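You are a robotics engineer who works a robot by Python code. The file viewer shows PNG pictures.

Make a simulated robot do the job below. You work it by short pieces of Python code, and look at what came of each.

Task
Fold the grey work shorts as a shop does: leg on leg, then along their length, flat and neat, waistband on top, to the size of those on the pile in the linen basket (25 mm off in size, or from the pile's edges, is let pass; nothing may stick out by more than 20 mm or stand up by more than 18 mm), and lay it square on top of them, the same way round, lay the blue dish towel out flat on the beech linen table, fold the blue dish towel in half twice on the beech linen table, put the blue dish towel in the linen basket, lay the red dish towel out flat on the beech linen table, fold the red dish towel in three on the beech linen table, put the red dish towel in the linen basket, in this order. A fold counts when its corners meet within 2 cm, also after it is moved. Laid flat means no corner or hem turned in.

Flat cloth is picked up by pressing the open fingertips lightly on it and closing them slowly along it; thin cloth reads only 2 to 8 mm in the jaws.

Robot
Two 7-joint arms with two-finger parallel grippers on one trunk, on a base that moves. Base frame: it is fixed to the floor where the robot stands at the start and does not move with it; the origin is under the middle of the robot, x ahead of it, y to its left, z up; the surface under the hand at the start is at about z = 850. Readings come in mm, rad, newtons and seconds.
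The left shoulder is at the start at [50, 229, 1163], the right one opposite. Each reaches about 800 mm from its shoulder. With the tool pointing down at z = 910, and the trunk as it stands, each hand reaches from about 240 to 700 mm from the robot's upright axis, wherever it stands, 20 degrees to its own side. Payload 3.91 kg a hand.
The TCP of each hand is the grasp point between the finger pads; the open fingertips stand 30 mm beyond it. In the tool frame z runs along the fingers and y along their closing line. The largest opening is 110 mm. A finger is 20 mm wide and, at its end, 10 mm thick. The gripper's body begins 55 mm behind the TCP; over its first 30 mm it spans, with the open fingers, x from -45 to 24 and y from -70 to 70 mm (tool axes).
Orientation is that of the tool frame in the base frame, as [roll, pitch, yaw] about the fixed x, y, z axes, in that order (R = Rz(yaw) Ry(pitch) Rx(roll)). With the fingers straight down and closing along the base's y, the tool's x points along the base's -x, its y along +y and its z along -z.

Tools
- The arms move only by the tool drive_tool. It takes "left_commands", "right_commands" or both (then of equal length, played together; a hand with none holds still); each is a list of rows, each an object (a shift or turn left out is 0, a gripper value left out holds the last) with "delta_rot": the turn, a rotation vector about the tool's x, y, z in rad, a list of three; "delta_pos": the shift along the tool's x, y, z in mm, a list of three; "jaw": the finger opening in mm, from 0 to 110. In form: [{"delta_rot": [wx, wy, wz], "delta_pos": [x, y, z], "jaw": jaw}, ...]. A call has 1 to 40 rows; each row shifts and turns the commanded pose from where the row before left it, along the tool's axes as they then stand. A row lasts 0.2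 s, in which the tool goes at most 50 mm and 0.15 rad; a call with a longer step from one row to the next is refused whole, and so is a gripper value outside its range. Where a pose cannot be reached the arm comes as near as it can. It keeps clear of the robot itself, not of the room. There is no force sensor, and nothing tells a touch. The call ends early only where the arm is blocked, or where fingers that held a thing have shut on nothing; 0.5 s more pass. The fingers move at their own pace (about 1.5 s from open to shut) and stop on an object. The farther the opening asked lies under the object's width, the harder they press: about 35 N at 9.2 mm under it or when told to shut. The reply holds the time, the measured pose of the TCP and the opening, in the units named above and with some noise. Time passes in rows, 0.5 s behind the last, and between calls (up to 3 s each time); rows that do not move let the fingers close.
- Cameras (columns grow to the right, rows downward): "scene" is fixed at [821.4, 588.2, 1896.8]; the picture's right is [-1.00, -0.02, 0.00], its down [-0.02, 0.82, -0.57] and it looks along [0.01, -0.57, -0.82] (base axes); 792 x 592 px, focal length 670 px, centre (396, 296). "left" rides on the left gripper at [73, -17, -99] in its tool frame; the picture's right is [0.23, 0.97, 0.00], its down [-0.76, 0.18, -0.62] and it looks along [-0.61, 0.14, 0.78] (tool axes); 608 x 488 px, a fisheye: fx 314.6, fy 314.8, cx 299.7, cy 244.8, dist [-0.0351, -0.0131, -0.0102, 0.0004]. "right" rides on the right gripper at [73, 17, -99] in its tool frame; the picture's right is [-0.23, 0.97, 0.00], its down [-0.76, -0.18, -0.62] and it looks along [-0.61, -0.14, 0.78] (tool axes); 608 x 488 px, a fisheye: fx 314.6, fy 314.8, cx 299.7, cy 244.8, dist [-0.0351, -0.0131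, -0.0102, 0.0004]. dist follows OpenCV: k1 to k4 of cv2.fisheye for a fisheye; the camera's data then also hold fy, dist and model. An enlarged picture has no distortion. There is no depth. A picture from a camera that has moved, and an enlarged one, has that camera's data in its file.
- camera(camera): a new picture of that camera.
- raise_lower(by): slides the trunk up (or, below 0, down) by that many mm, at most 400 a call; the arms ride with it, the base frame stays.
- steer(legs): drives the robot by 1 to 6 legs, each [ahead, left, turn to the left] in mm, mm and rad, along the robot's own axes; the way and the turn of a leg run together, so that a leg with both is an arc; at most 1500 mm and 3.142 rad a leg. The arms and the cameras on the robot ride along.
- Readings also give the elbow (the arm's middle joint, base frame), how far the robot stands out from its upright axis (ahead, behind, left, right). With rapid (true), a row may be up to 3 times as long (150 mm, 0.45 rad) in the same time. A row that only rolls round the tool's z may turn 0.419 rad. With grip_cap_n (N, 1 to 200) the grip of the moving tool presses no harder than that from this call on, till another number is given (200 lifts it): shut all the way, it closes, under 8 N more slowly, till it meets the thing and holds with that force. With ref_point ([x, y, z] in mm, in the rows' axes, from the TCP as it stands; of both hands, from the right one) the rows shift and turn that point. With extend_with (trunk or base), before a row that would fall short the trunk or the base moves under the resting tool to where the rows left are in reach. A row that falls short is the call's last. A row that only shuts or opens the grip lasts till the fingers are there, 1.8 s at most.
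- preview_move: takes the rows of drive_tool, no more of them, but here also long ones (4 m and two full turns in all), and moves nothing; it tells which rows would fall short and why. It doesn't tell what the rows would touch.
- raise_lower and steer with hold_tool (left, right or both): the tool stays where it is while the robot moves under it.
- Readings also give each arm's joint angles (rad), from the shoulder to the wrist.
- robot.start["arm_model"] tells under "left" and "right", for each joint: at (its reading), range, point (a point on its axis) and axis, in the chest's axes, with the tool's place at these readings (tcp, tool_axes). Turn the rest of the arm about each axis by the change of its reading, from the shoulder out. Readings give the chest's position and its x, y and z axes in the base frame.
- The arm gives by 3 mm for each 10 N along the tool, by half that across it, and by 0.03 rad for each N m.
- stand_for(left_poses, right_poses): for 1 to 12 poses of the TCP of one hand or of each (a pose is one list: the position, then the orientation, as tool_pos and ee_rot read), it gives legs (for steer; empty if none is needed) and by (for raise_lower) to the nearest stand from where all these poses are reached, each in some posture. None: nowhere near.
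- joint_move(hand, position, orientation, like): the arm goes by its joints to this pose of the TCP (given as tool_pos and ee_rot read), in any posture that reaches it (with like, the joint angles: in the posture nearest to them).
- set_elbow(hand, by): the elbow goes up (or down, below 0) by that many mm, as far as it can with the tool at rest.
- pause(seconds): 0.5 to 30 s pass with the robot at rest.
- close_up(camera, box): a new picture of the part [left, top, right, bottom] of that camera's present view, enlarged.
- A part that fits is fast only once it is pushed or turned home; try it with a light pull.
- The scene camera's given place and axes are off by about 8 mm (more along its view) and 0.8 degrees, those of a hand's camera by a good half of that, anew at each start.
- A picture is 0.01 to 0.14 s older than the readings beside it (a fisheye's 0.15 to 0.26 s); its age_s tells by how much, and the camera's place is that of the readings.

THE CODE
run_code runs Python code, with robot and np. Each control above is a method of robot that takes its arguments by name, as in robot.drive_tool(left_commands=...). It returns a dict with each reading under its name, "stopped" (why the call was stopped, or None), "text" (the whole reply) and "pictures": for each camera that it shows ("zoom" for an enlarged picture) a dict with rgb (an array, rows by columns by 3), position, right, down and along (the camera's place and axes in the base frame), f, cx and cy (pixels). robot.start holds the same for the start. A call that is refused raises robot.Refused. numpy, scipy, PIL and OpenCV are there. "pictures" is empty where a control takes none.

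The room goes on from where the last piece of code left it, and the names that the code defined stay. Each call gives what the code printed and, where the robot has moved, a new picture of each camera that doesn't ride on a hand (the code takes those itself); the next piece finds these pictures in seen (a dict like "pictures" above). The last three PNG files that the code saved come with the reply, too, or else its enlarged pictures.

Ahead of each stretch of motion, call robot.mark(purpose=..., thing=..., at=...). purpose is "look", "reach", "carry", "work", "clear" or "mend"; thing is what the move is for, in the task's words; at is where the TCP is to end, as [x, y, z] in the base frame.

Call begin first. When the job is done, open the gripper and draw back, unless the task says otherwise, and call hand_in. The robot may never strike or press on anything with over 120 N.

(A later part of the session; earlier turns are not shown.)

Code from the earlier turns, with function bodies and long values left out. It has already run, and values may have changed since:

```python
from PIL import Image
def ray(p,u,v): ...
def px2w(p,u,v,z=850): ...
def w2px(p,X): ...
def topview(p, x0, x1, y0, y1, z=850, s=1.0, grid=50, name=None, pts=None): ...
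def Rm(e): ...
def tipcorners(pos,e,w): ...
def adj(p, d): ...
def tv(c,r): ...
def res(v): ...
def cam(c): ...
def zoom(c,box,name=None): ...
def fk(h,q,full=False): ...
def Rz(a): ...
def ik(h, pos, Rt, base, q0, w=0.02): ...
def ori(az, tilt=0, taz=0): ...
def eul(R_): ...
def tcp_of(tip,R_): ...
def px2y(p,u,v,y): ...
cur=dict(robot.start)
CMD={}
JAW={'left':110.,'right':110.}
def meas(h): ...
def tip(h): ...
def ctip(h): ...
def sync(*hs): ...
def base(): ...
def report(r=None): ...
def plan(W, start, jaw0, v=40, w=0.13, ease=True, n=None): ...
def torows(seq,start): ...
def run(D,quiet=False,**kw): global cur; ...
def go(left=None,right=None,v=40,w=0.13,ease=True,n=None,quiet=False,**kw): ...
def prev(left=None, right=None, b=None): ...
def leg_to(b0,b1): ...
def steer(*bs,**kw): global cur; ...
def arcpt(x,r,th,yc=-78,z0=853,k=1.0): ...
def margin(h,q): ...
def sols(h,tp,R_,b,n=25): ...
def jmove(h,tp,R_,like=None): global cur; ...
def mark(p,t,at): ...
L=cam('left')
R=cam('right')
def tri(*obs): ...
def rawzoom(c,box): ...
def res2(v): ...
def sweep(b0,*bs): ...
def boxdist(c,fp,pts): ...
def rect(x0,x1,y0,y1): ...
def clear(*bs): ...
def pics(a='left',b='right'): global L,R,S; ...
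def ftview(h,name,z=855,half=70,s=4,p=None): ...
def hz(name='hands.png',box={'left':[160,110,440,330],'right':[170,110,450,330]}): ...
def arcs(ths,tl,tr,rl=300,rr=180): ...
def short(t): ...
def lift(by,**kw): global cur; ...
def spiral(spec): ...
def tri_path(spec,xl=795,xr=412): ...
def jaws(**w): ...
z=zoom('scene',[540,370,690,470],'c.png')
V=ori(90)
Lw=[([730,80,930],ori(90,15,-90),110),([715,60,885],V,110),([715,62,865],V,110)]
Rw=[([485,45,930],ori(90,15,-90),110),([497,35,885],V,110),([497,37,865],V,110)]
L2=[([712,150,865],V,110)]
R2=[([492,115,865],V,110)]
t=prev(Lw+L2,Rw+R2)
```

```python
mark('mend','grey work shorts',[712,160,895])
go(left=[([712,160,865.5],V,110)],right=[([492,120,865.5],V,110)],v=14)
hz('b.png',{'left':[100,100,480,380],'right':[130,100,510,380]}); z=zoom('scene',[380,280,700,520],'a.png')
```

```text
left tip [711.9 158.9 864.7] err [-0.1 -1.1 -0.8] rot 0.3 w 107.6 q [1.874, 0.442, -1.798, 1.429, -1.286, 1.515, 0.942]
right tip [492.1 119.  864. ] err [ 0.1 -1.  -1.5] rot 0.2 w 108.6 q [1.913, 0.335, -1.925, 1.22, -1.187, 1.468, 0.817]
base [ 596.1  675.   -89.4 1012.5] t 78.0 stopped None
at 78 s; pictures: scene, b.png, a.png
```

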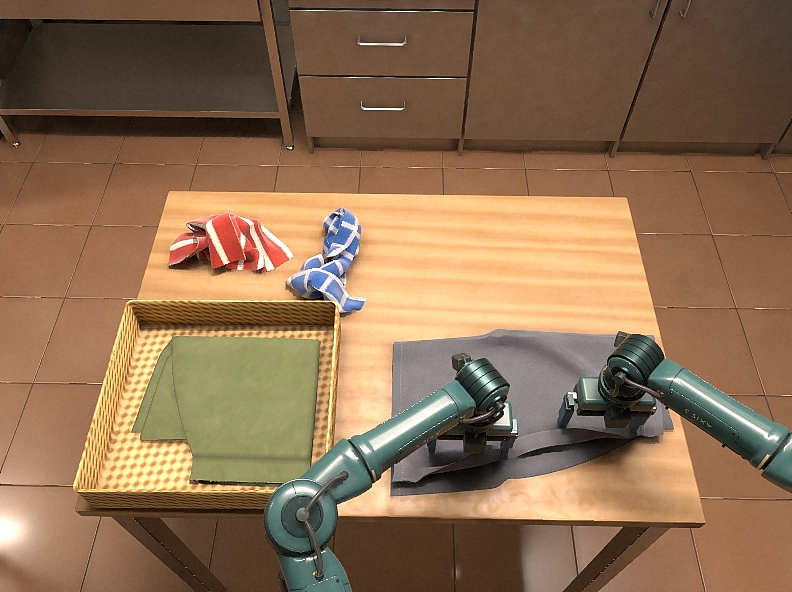

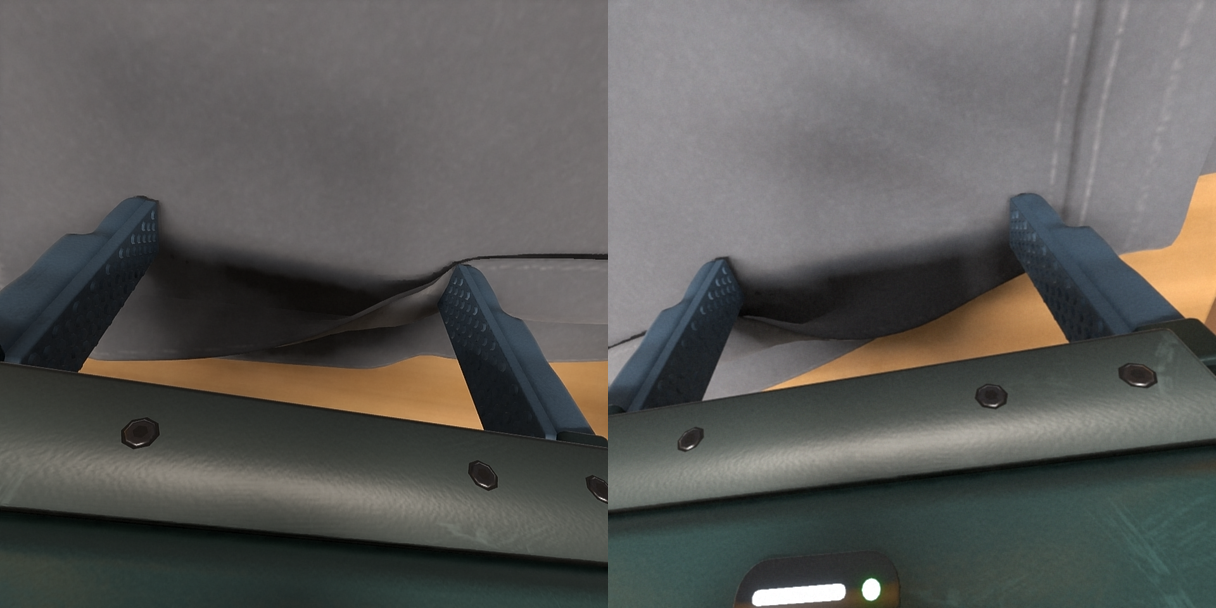

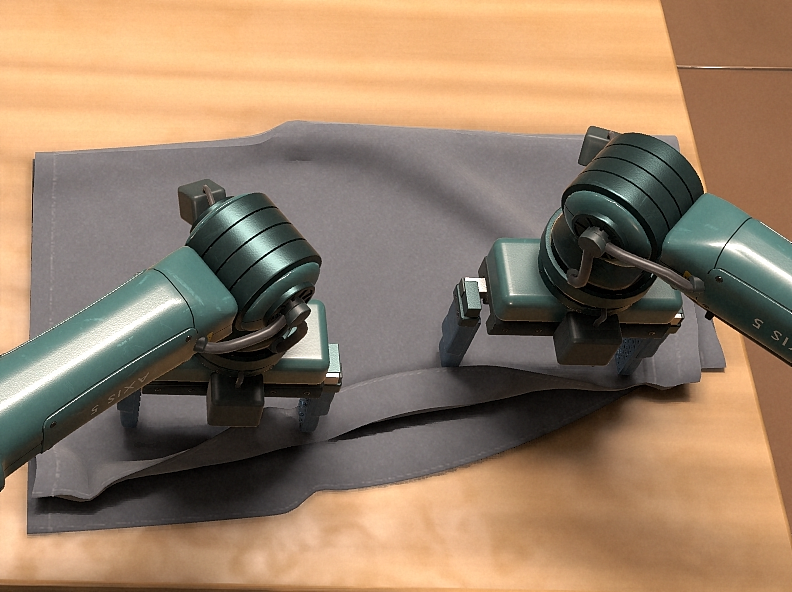

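```python
mark('mend','grey work shorts',[705,240,990])
go(left=[([711,170,866],V),([708,205,868],V),([705,240,880],V),([705,250,930],V)],right=[([496,126,871],V),([505,165,873],V),([510,200,884],V),([510,215,930],V)],v=14)
pics(); z=zoom('scene',[380,280,700,520]); topview(z,330,870,-120,280,z=862,s=2,name='a.png');
```

```text
left tip [704.8 249.7 928.5] err [-0.2 -0.3 -1.5] rot 0.3 w 107.6 q [2.04, 0.555, -1.726, 1.763, -1.162, 1.59, 1.173]
right tip [509.8 214.6 929. ] err [-0.2 -0.4 -1. ] rot 0.2 w 108.6 q [2.093, 0.452, -1.843, 1.604, -1.108, 1.532, 1.089]
base [ 596.1  675.1  -89.4 1012.4] t 81.1 stopped None
at 81 s; pictures: scene, hands.png, a.png
```

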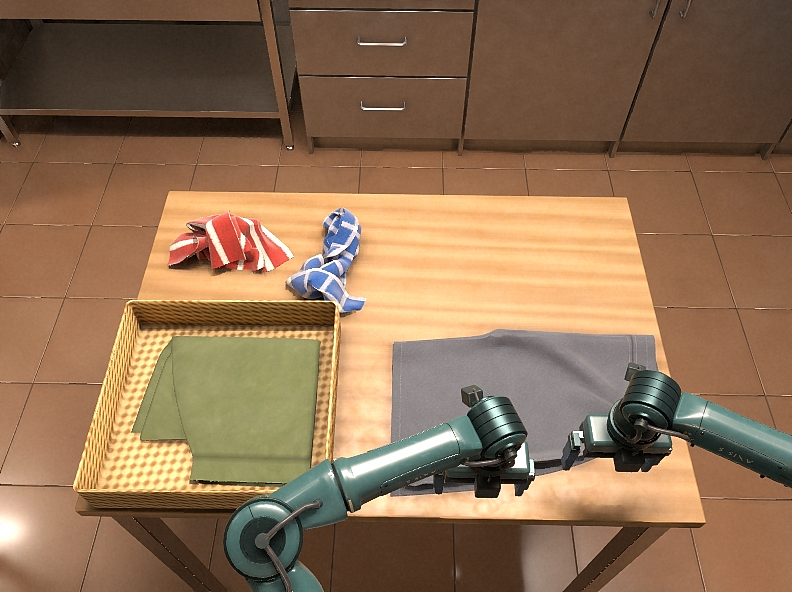

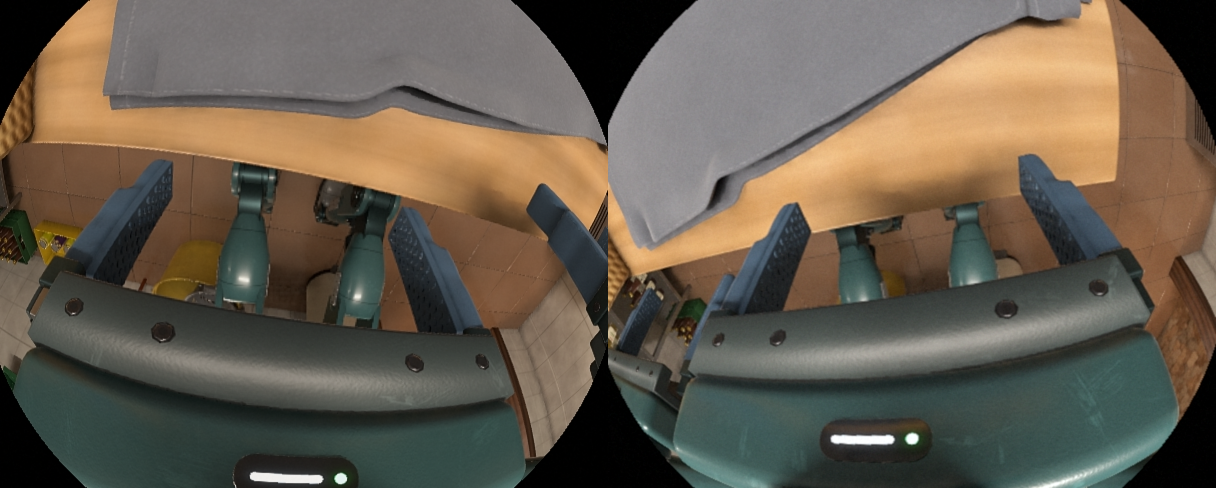

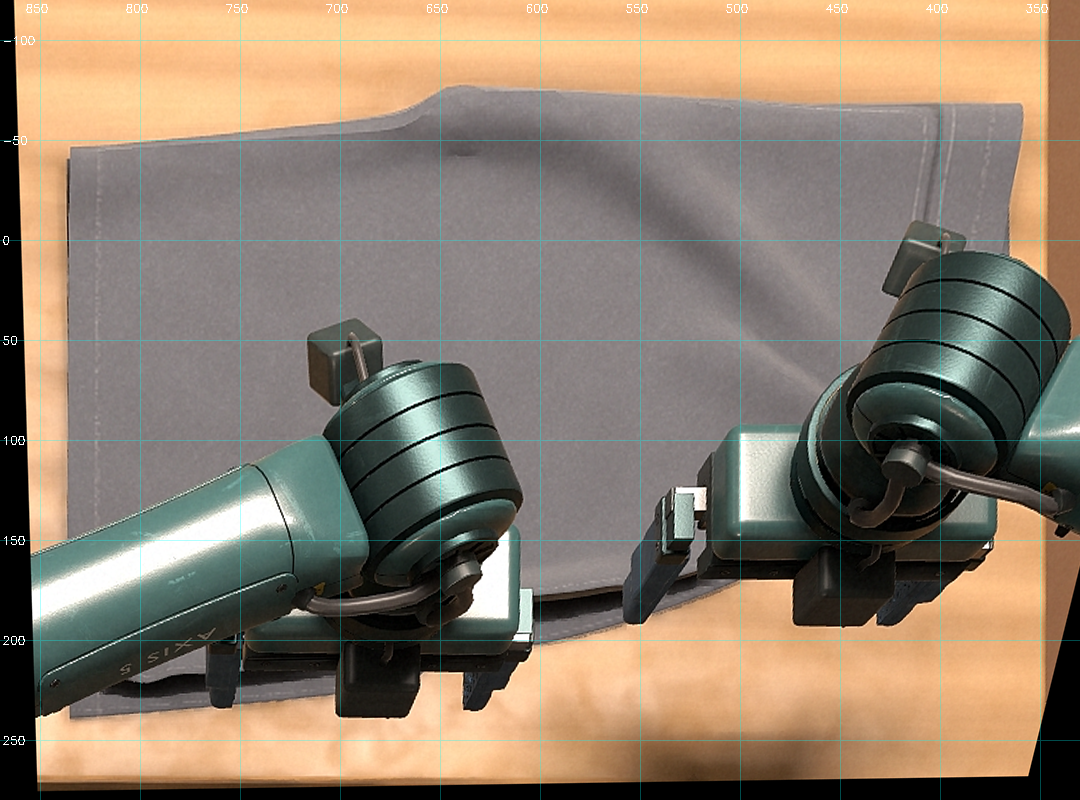

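```python
a=topview(L,330,870,90,280,z=862,s=2); b=topview(R,330,870,90,280,z=862,s=2)
Image.fromarray(np.vstack([a,b])).save('a.png')
print('notch top',tri((L,402,87),(R,722-608,178)),'notch bottom',tri((L,392,108),(R,745-608,183)),'hem top',tri((L,103,95),(R,634-608,243)),'hem bottom',tri((L,111,108),(R,650-608,248)))
zoom('right',[330,0,520,110],'b.png');zoom('left',[300,40,520,170],'c.png');
```

```text
notch top (array([649.4, 192.6, 871.2]), array([2.7, 2.7])) notch bottom (array([644.7, 209.7, 852.6]), array([2.2, 2.2])) hem top (array([838.8, 223.2, 864.3]), array([1.9, 1.9])) hem bottom (array([844.7, 243.6, 842.3]), array([2., 2.]))
at 81 s; pictures: a.png, b.png, c.png
```

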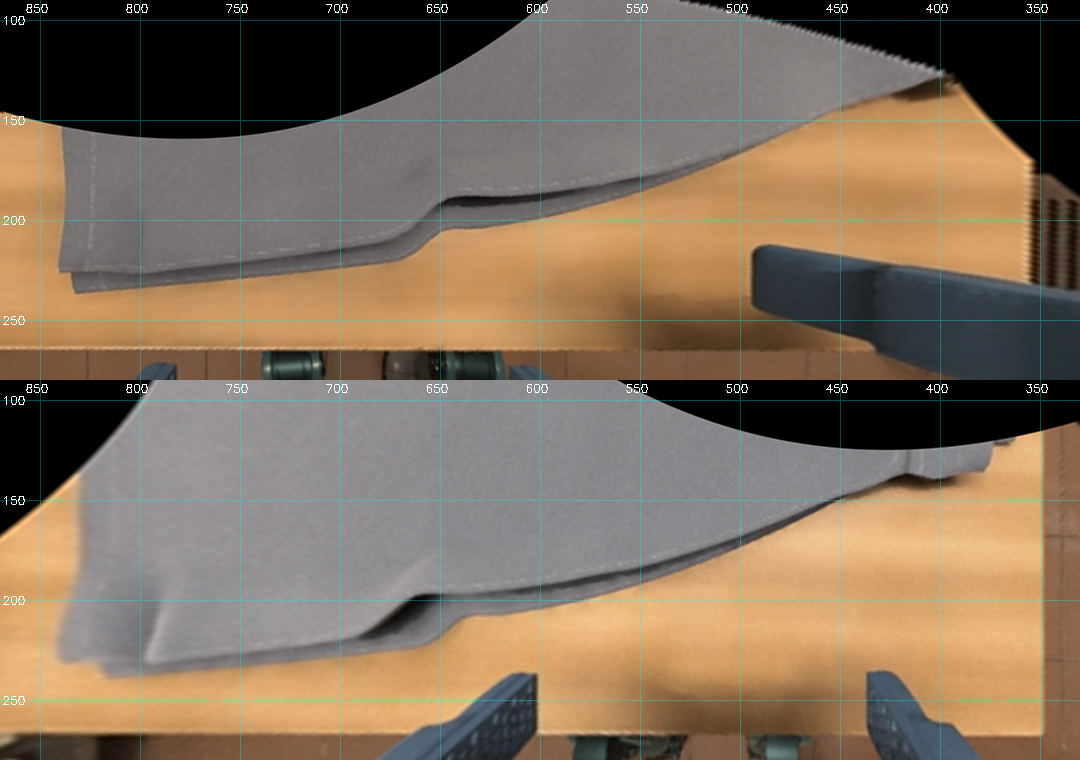

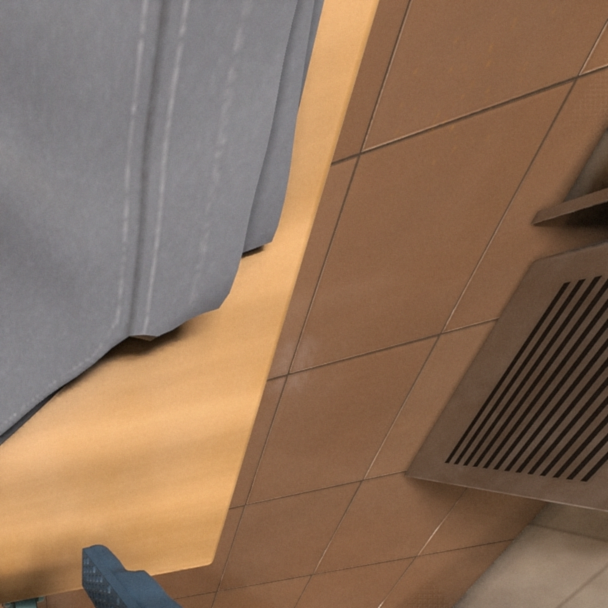

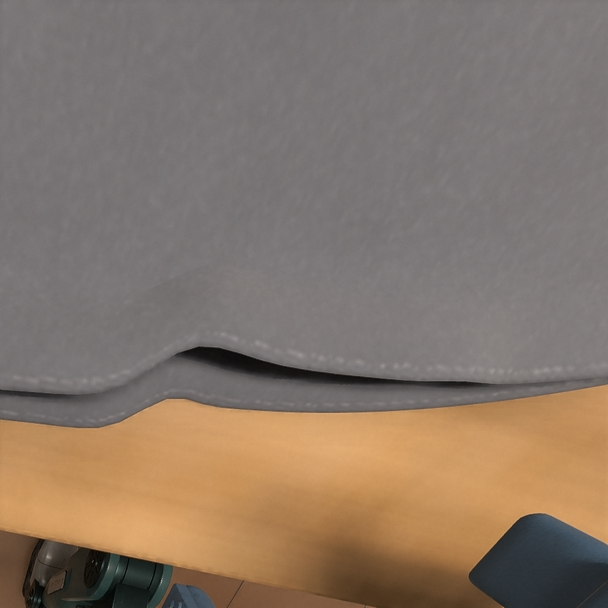

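```python
def turn_poses(c,half,angs,z):
    # ang 0: left hand on +y side; -90: left hand on +x side
    Lw=[];Rw=[]
    for a,cc,zz in zip(angs,c,z):
        u=Rz(a)@np.array([0,1.,0]); C=np.array([cc[0],cc[1],zz])
        Lw.append((C+half*u,ori(90+a)));Rw.append((C-half*u,ori(90+a)))
    return Lw,Rw
for b in [(690,490,-90,1163),(660,490,-85,1163),(720,470,-90,1163)]:
    Lw,Rw=turn_poses([(628,61)]*3+[(640,70),(660,90),(b[0],110)],111,[0,0,0,-30,-60,-90],[960,860,1130,1170,1200,1215])
    print(b,short(prev(Lw,Rw,b)))
```

```text
(690, 490, -90, 1163) every row is in reach
(660, 490, -85, 1163) every row is in reach
(720, 470, -90, 1163) every row is in reach
at 81 s; pictures: scene
```

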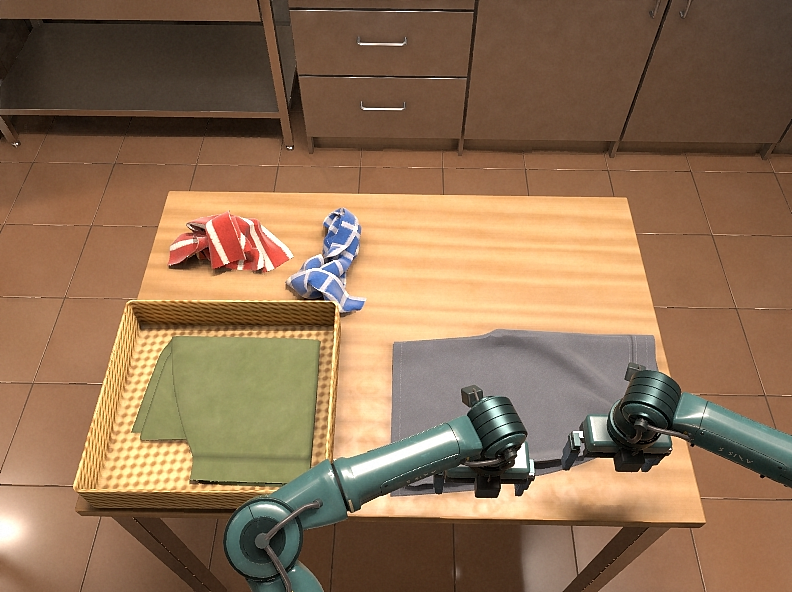

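```python
mark('reach','grey work shorts',[628,172,890])
lift(150)
steer((700,485,-90))
Lw=[([765,160,1020],V,85),([660,172,950],V,70),([628,172,905],V,68)]
Rw=[([622,-40,1020],V,85),([628,-50,950],V,70),([628,-50,905],V,68)]
t=prev(Lw,Rw);print(t)
if 'every row' in t:
    go(left=Lw,right=Rw)
    pics(); Image.fromarray(np.hstack([ftview('left',None,z=863),ftview('right',None,z=866)])).save('a.png')
```

```text
left tip [ 704.8  249.6 1077.7] err [0. 0. 0.] rot 0.0 w 107.6 q [2.051, 0.552, -1.74, 1.763, -1.155, 1.581, 1.169]
right tip [ 509.5  214.1 1077.6] err [0. 0. 0.] rot 0.0 w 108.6 q [2.101, 0.45, -1.855, 1.604, -1.101, 1.524, 1.086]
base [ 596.1  675.1  -89.4 1162.5] t 83.5 stopped None
[560.0, 300.0, 440.0, 410.0] [-383.0, 120.0]
left tip [ 802.2   60.8 1078.4] err [0. 0. 0.] rot 0.0 w 107.6 q [2.051, 0.552, -1.74, 1.761, -1.155, 1.581, 1.169]
right tip [ 607.1   26.8 1078.2] err [0. 0. 0.] rot 0.0 w 108.6 q [2.101, 0.449, -1.855, 1.604, -1.101, 1.524, 1.086]
base [ 696.7  487.3  -89.8 1162.5] t 85.5 stopped None
[560.0, 300.0, 440.0, 410.0]
every row is in reach
left tip [627.8 171.8 904.7] err [-0.2 -0.2 -0.3] rot 0.2 w 69.5 q [1.806, -0.003, -1.887, 1.84, -1.417, 1.211, 1.777]
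right tip [628.4 -50.5 905.2] err [ 0.4 -0.5  0.2] rot 0.2 w 69.5 q [1.738, 0.265, -1.972, 1.274, -1.299, 1.285, 0.939]
base [ 696.8  487.2  -89.8 1162.1] t 88.1 stopped None
at 88 s; pictures: scene, hands.png, a.png
```

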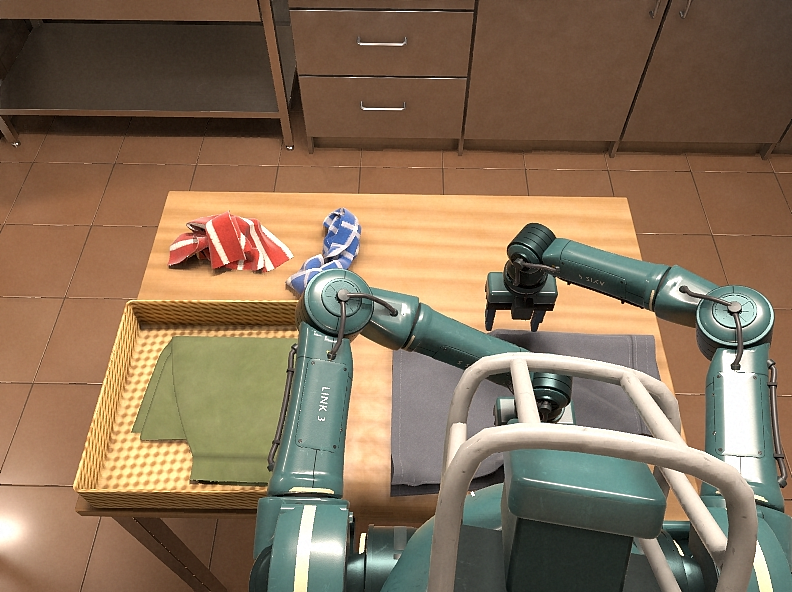

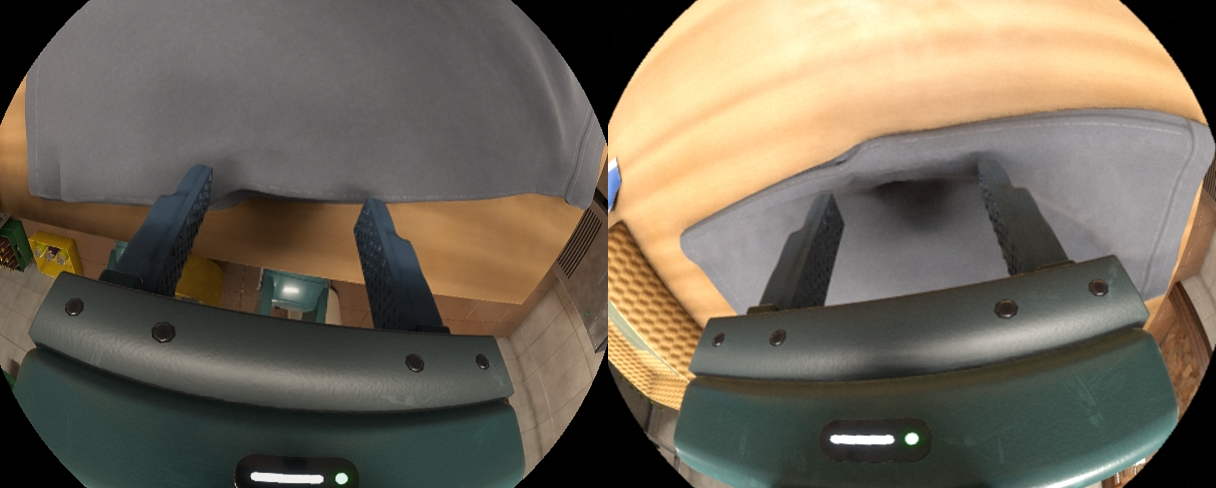

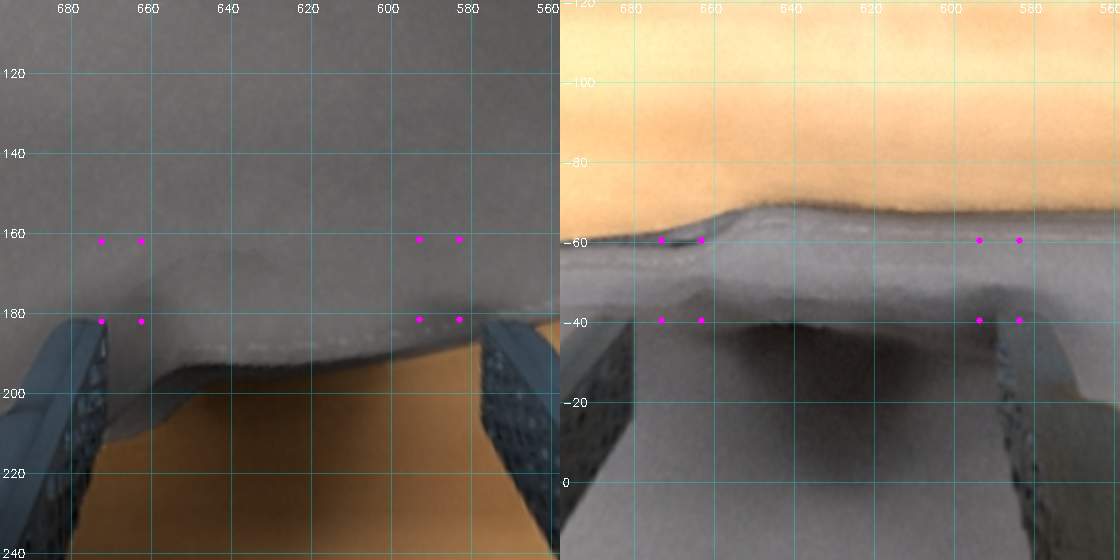

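```python
go(left=[([628,170,875],V,66),([628,170,859],V,66)],right=[([628,-46,875],V,66),([628,-46,859],V,66)],v=12)
hz(box={'left':[130,110,450,330],'right':[160,110,480,330]})
```

```text
left tip [628.  170.  858.6] err [ 0.   0.  -0.4] rot 0.3 w 66.5 q [1.724, -0.031, -1.972, 1.805, -1.506, 1.145, 1.791]
right tip [628.3 -46.9 859.3] err [ 0.3 -0.9  0.3] rot 0.2 w 66.5 q [1.676, 0.246, -2.03, 1.262, -1.326, 1.196, 0.948]
base [ 696.8  487.3  -89.8 1162.3] t 89.6 stopped None
at 90 s; pictures: scene, hands.png
```

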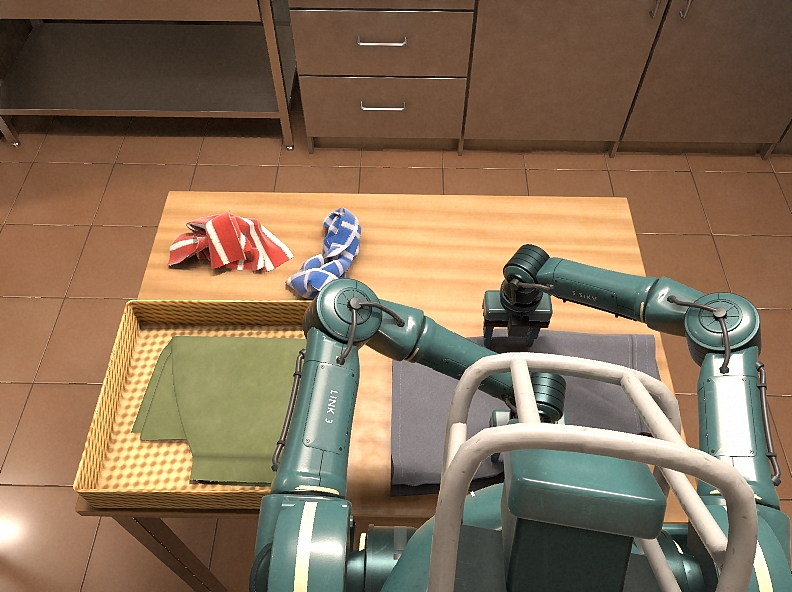

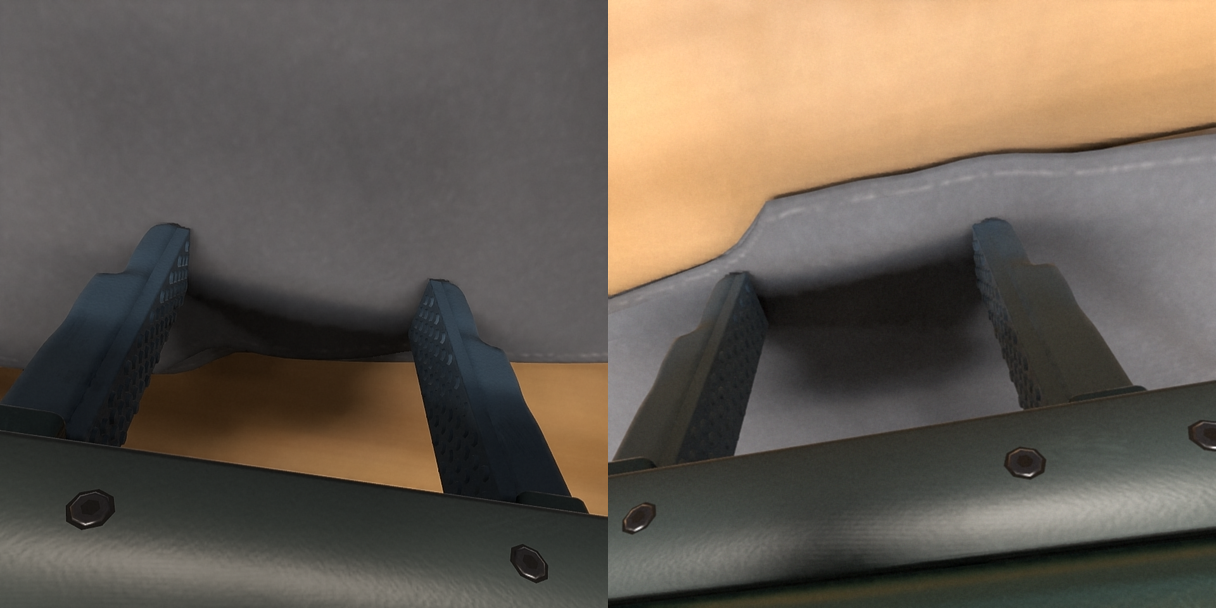

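```python
go(left=[([628,170,853],V,66)],right=[([628,-46,853],V,66)],v=3)
```

```text
left tip [627.8 170.2 856.4] err [-0.2  0.2  3.4] rot 0.3 w 66.5 q [1.719, -0.033, -1.976, 1.801, -1.515, 1.141, 1.792]
right tip [628.4 -46.8 857.4] err [ 0.4 -0.8  4.4] rot 0.3 w 66.5 q [1.672, 0.243, -2.033, 1.26, -1.333, 1.192, 0.953]
base [ 697.   488.   -89.8 1162.5] t 90.9 stopped None
at 91 s; pictures: scene
```

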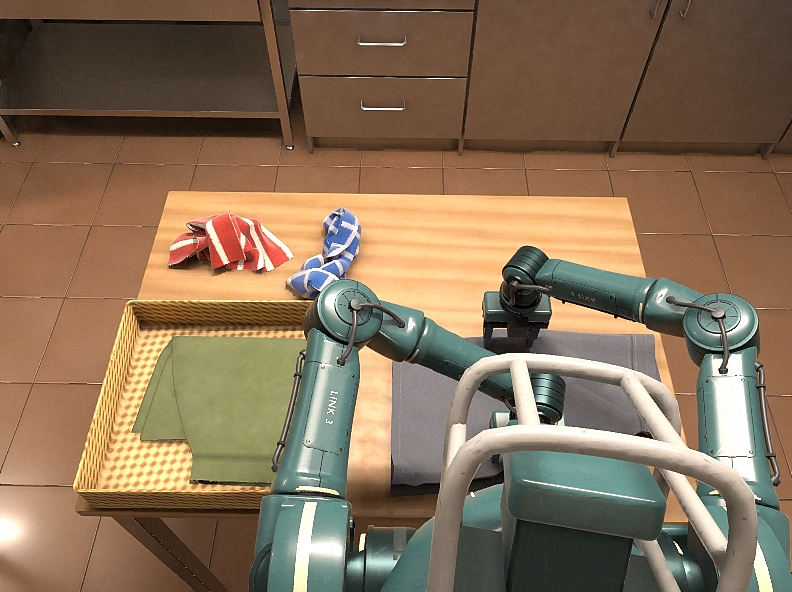

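```python
def pinch(hs,n=10,shift=None):
    D={}
    for h in hs:
        p,R_=CMD[h]; j=JAW[h]; s=np.zeros(3) if not shift or h not in shift else np.array(shift[h],float)
        D[h]=[(p+s*(i+1)/n,R_,j*(1-(i+1)/n)) for i in range(n)]+[(p+s,R_,0.)]
    return run(D)
mark('work','grey work shorts',[628,170,887])
pinch(['left','right'],12)
hz(box={'left':[130,110,450,330],'right':[160,110,480,330]}); pics()
Image.fromarray(np.hstack([rawzoom(h,b)['rgb'] for h,b in {'left':[170,110,410,330],'right':[180,90,420,310]}.items()])).save('a.png')
```

```text
left tip [627.9 168.8 857. ] err [-0.1 -1.2  4. ] rot 0.6 w 8.1 q [1.721, -0.03, -1.976, 1.805, -1.52, 1.138, 1.791]
right tip [628.9 -46.7 858.9] err [ 0.9 -0.7  5.9] rot 0.2 w 9.9 q [1.672, 0.241, -2.03, 1.257, -1.33, 1.197, 0.951]
base [ 696.9  488.1  -89.8 1162.4] t 95.6 stopped None
at 96 s; pictures: scene, hands.png, a.png
```

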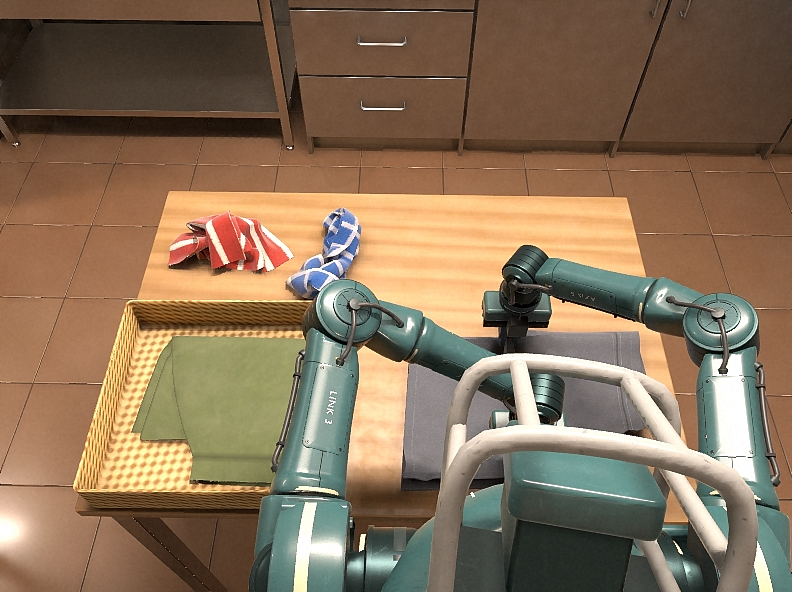

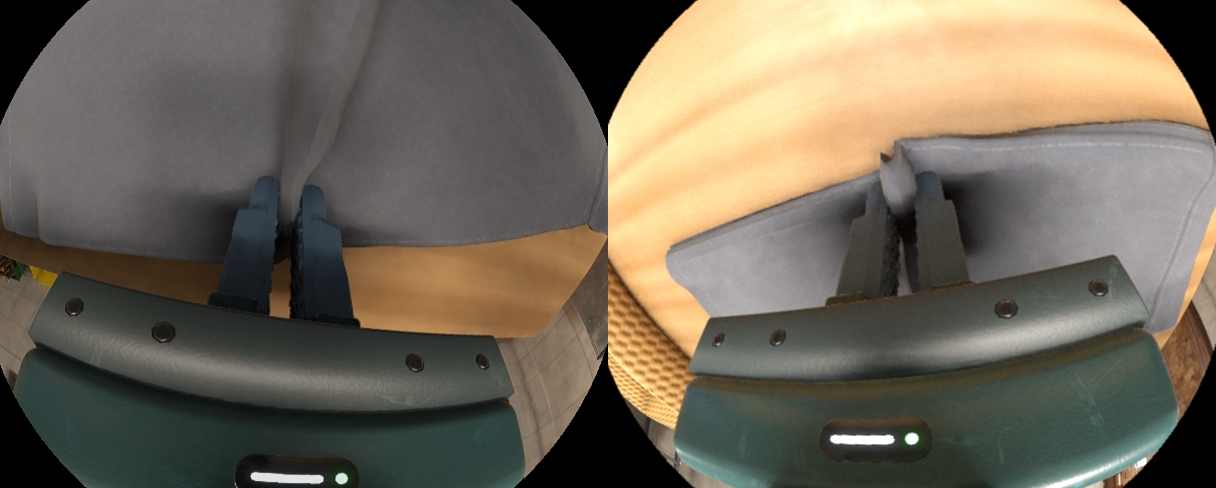

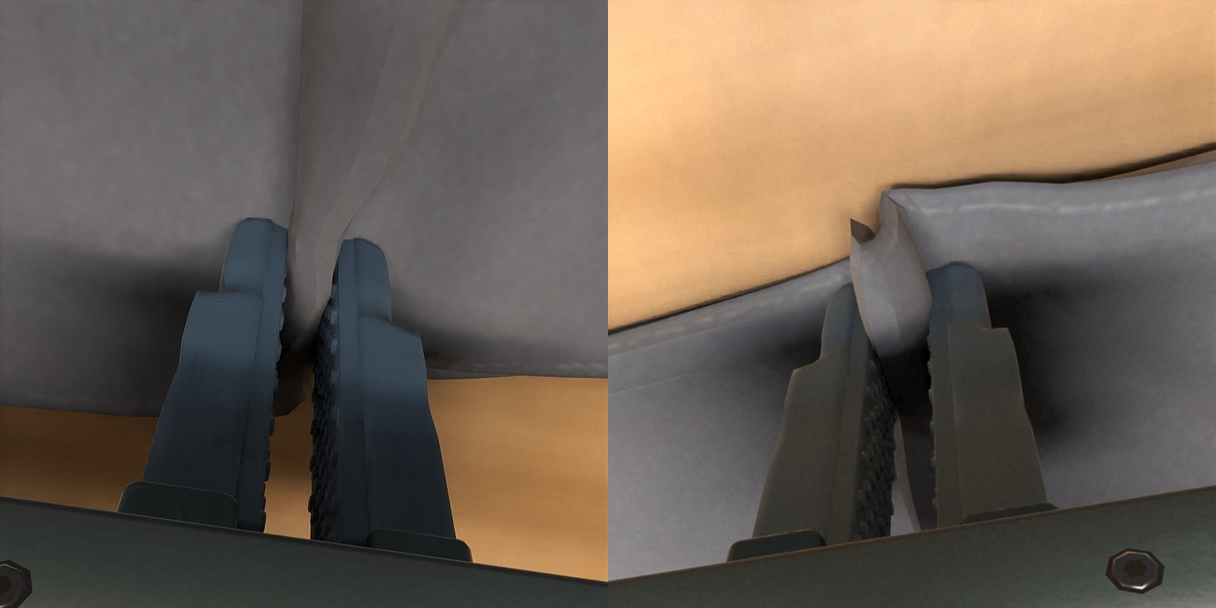

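```python
mark('carry','grey work shorts',[628,170,1180])
go(left=[([628,171,1150],V)],right=[([628,-47,1150],V)],v=28)
pics()
```

```text
left tip [ 628.3  170.  1149.8] err [ 0.3 -1.  -0.2] rot 0.3 w 7.6 q [2.155, 0.063, -1.491, 1.618, -0.984, 1.649, 1.6]
right tip [ 628.2  -47.4 1150.2] err [ 0.2 -0.4  0.2] rot 0.3 w 9.4 q [2.084, 0.208, -1.785, 1.037, -1.084, 1.738, 0.822]
base [ 696.6  486.8  -89.8 1163. ] t 98.8 stopped None
at 100 s; pictures: scene, hands.png
```

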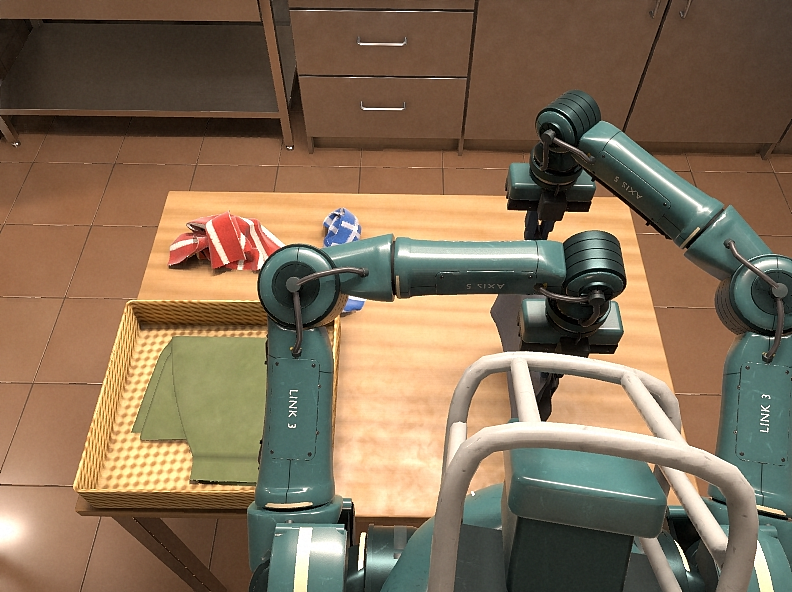

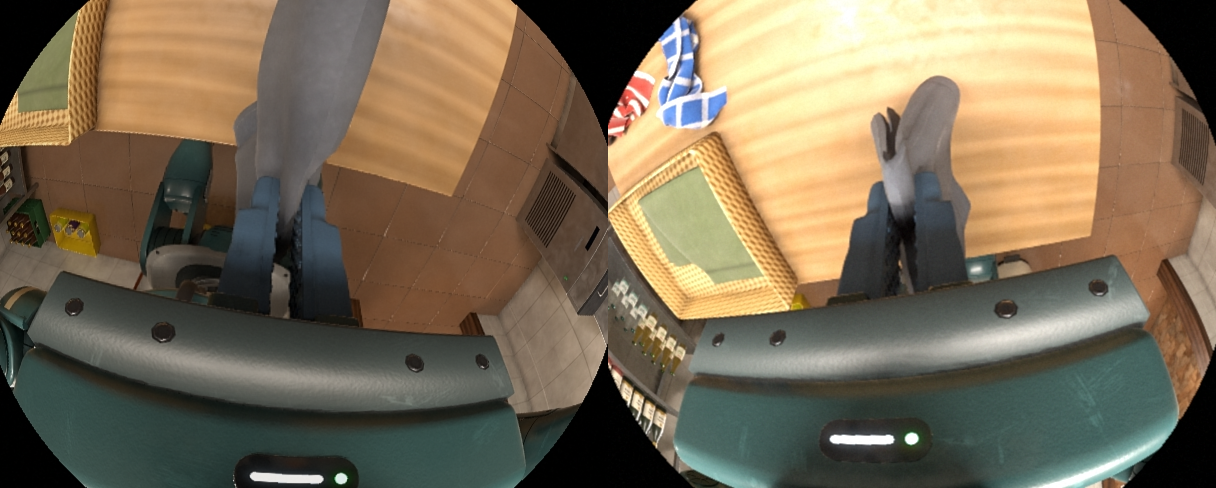

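```python
Lw,Rw=turn_poses([(640,70),(660,100),(685,140),(706,190)],109,[-20,-45,-70,-90],[1180,1205,1220,1225])
print(short(prev(Lw,Rw)))
def lay_poses(spec,xr=990,xl=1208):
    return [([xl,y,z_],ori(0,t,90)) for y,z_,t in spec],[([xr,y,z_],ori(0,t,90)) for y,z_,t in spec]
for b in [(1090,520,-90,1163),(1090,500,-90,1163)]:
    dx=b[0]-base()[0]; dy=b[1]-base()[1]
    L1=[(q[0]+np.array([dx,dy,0]),q[1]) for q in Lw];R1=[(q[0]+np.array([dx,dy,0]),q[1]) for q in Rw]
    L2,R2=lay_poses([(235,1125,0),(150,1050,5),(60,960,15),(-30,895,18)])
    print(b,short(prev(L1+L2,R1+R2,b)))
```

```text
every row is in reach
(1090, 520, -90, 1163) every row is in reach
(1090, 500, -90, 1163) every row is in reach
at 103 s; pictures: scene
```

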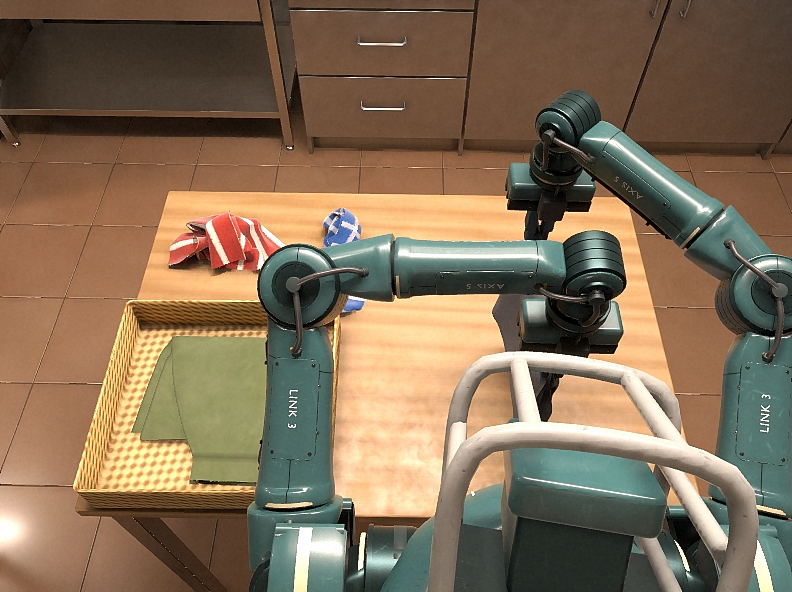

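```python
mark('carry','grey work shorts',[1208,-30,925])
go(left=Lw,right=Rw,v=28,w=0.11)
steer((1090,515,-90))
pics()
```

```text
left tip [ 815.1  190.3 1224.5] err [ 0.1  0.3 -0.5] rot 0.3 w 7.4 q [2.334, 0.627, -1.463, 1.887, -0.785, 1.861, -0.161]
right tip [ 597.3  190.1 1224.9] err [ 0.3  0.1 -0.1] rot 0.3 w 8.7 q [2.705, 0.543, -1.906, 1.868, -0.593, 1.632, 2.759]
base [ 696.7  487.1  -89.8 1162.5] t 106.8 stopped None
left tip [1207.2  221.5 1224.5] err [0. 0. 0.] rot 0.0 w 7.4 q [2.334, 0.625, -1.461, 1.885, -0.785, 1.861, -0.157]
right tip [ 989.3  219.8 1224.9] err [0. 0. 0.] rot 0.0 w 8.7 q [2.704, 0.543, -1.906, 1.866, -0.593, 1.632, 2.756]
base [1087.4  517.5  -89.4 1162.7] t 111.2 stopped None
[360.0, 300.0, 450.0, 440.0]
at 112 s; pictures: scene, hands.png
```

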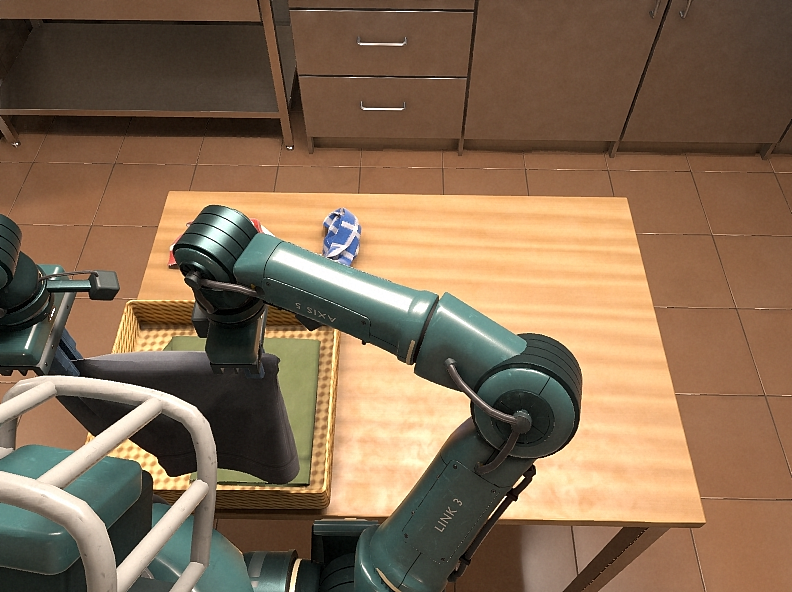

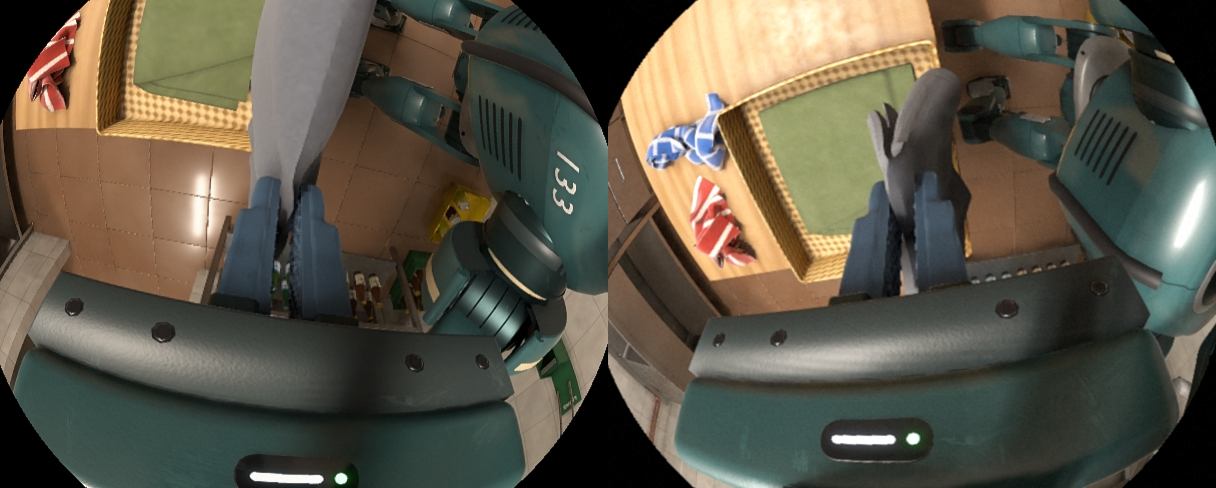

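```python
print(cur['time_s'],cur['left_gripper_width'],cur['right_gripper_width'])
pics()
z=zoom('scene',[40,320,340,520],'a.png'); zr=zoom('right',[220,30,400,250],'b.png'); zl=zoom('left',[190,0,400,230],'c.png')
```

```text
111.2 7.4 8.7
at 112 s; pictures: a.png, b.png, c.png
```

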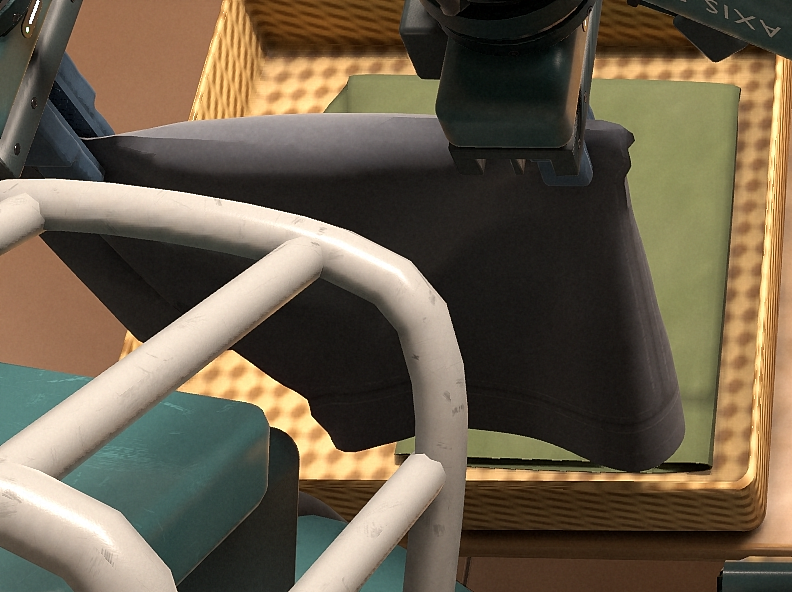

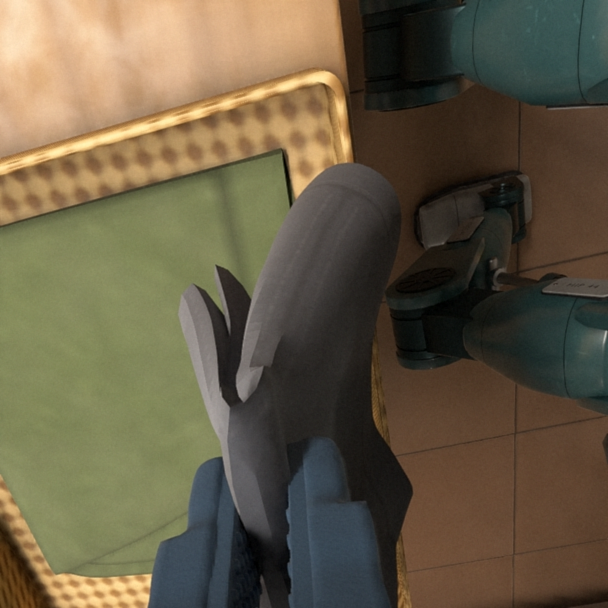

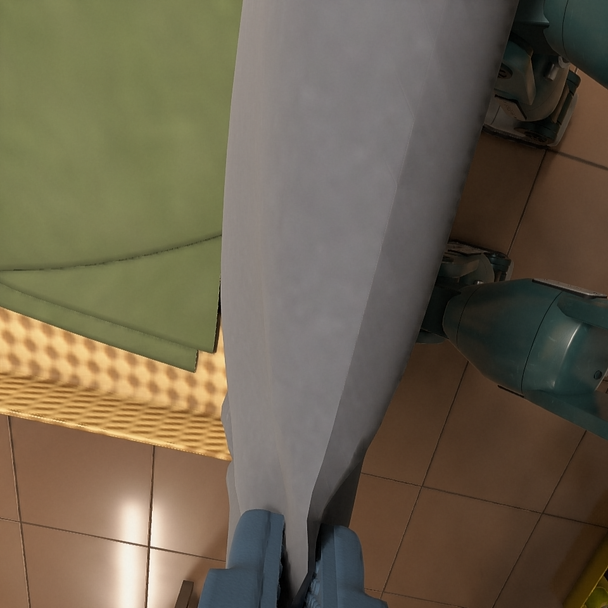

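```python
for zz in (965,975,985):
    print(zz,'scene',[px2w(z,u,v_,zz)[:2].round(0).tolist() for u,v_ in [(640,472),(683,440),(500,428),(340,450)]],'right',[px2w(zr,u,v_,zz)[:2].round(0).tolist() for u,v_ in [(345,164),(400,215),(292,205),(412,492)]])
print('hems',[px2w(zr,u,v_,1040)[:2].round(0).tolist() for u,v_ in [(193,283),(217,266)]])
print('green corner by right cam',px2w(zr,283,150,868),'rim',px2w(zr,330,75,935),'left cam green hem',px2w(zl,196,371,860),px2w(zl,216,351,864))
print('fold corner',tri((z,634,140),(zr,243,372)))
```

```text
965 scene [[988.0, 262.0], [967.0, 243.0], [1068.0, 238.0], [1154.0, 252.0]] right [[966.0, 258.0], [994.0, 282.0], [977.0, 230.0], [1157.0, 274.0]]
975 scene [[987.0, 265.0], [965.0, 247.0], [1066.0, 242.0], [1150.0, 256.0]] right [[965.0, 258.0], [992.0, 281.0], [976.0, 230.0], [1151.0, 273.0]]
985 scene [[985.0, 269.0], [964.0, 251.0], [1063.0, 246.0], [1147.0, 259.0]] right [[963.0, 257.0], [990.0, 280.0], [974.0, 230.0], [1144.0, 272.0]]
hems [[986.0, 183.0], [981.0, 195.0]]
green corner by right cam [962.649 228.545 868.   ] rim [931.161 258.41  935.   ] left cam green hem [1270.956  141.863  860.   ] [1251.683  156.279  864.   ]
fold corner (array([ 953.7,  222. , 1255.9]), array([1.4, 1.4]))
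at 112 s; pictures: none, as the robot has not moved
```

```python
Lw,Rw=lay_poses([(258,1215,8),(262,1168,10),(224,1128,12),(203,1065,14)],xr=988,xl=1206)
L2,R2=lay_poses([(150,1012,22),(70,952,25),(10,912,20),(-24,892,16)],xr=988,xl=1206)
t=prev(Lw+L2,Rw+R2);print(t)
if 'every row' in t:
    mark('carry','grey work shorts',[1206,-32,921])
    go(left=Lw,right=Rw,v=16)
    pics(); z=zoom('scene',[40,300,380,560],'a.png'); zr=zoom('right',[160,0,460,260],'b.png')
```

```text
every row is in reach
left tip [1206.   203.1 1065.2] err [-0.   0.1  0.2] rot 0.1 w 7.4 q [1.998, 0.66, -1.66, 2.021, -0.951, 1.641, -0.223]
right tip [ 988.3  202.9 1063.9] err [ 0.3 -0.1 -1.1] rot 0.4 w 8.5 q [2.384, 0.515, -2.096, 2.014, -0.719, 1.356, 2.728]
base [1087.3  517.6  -89.4 1162.3] t 115.9 stopped None
at 117 s; pictures: scene, hands.png, a.png, b.png
```

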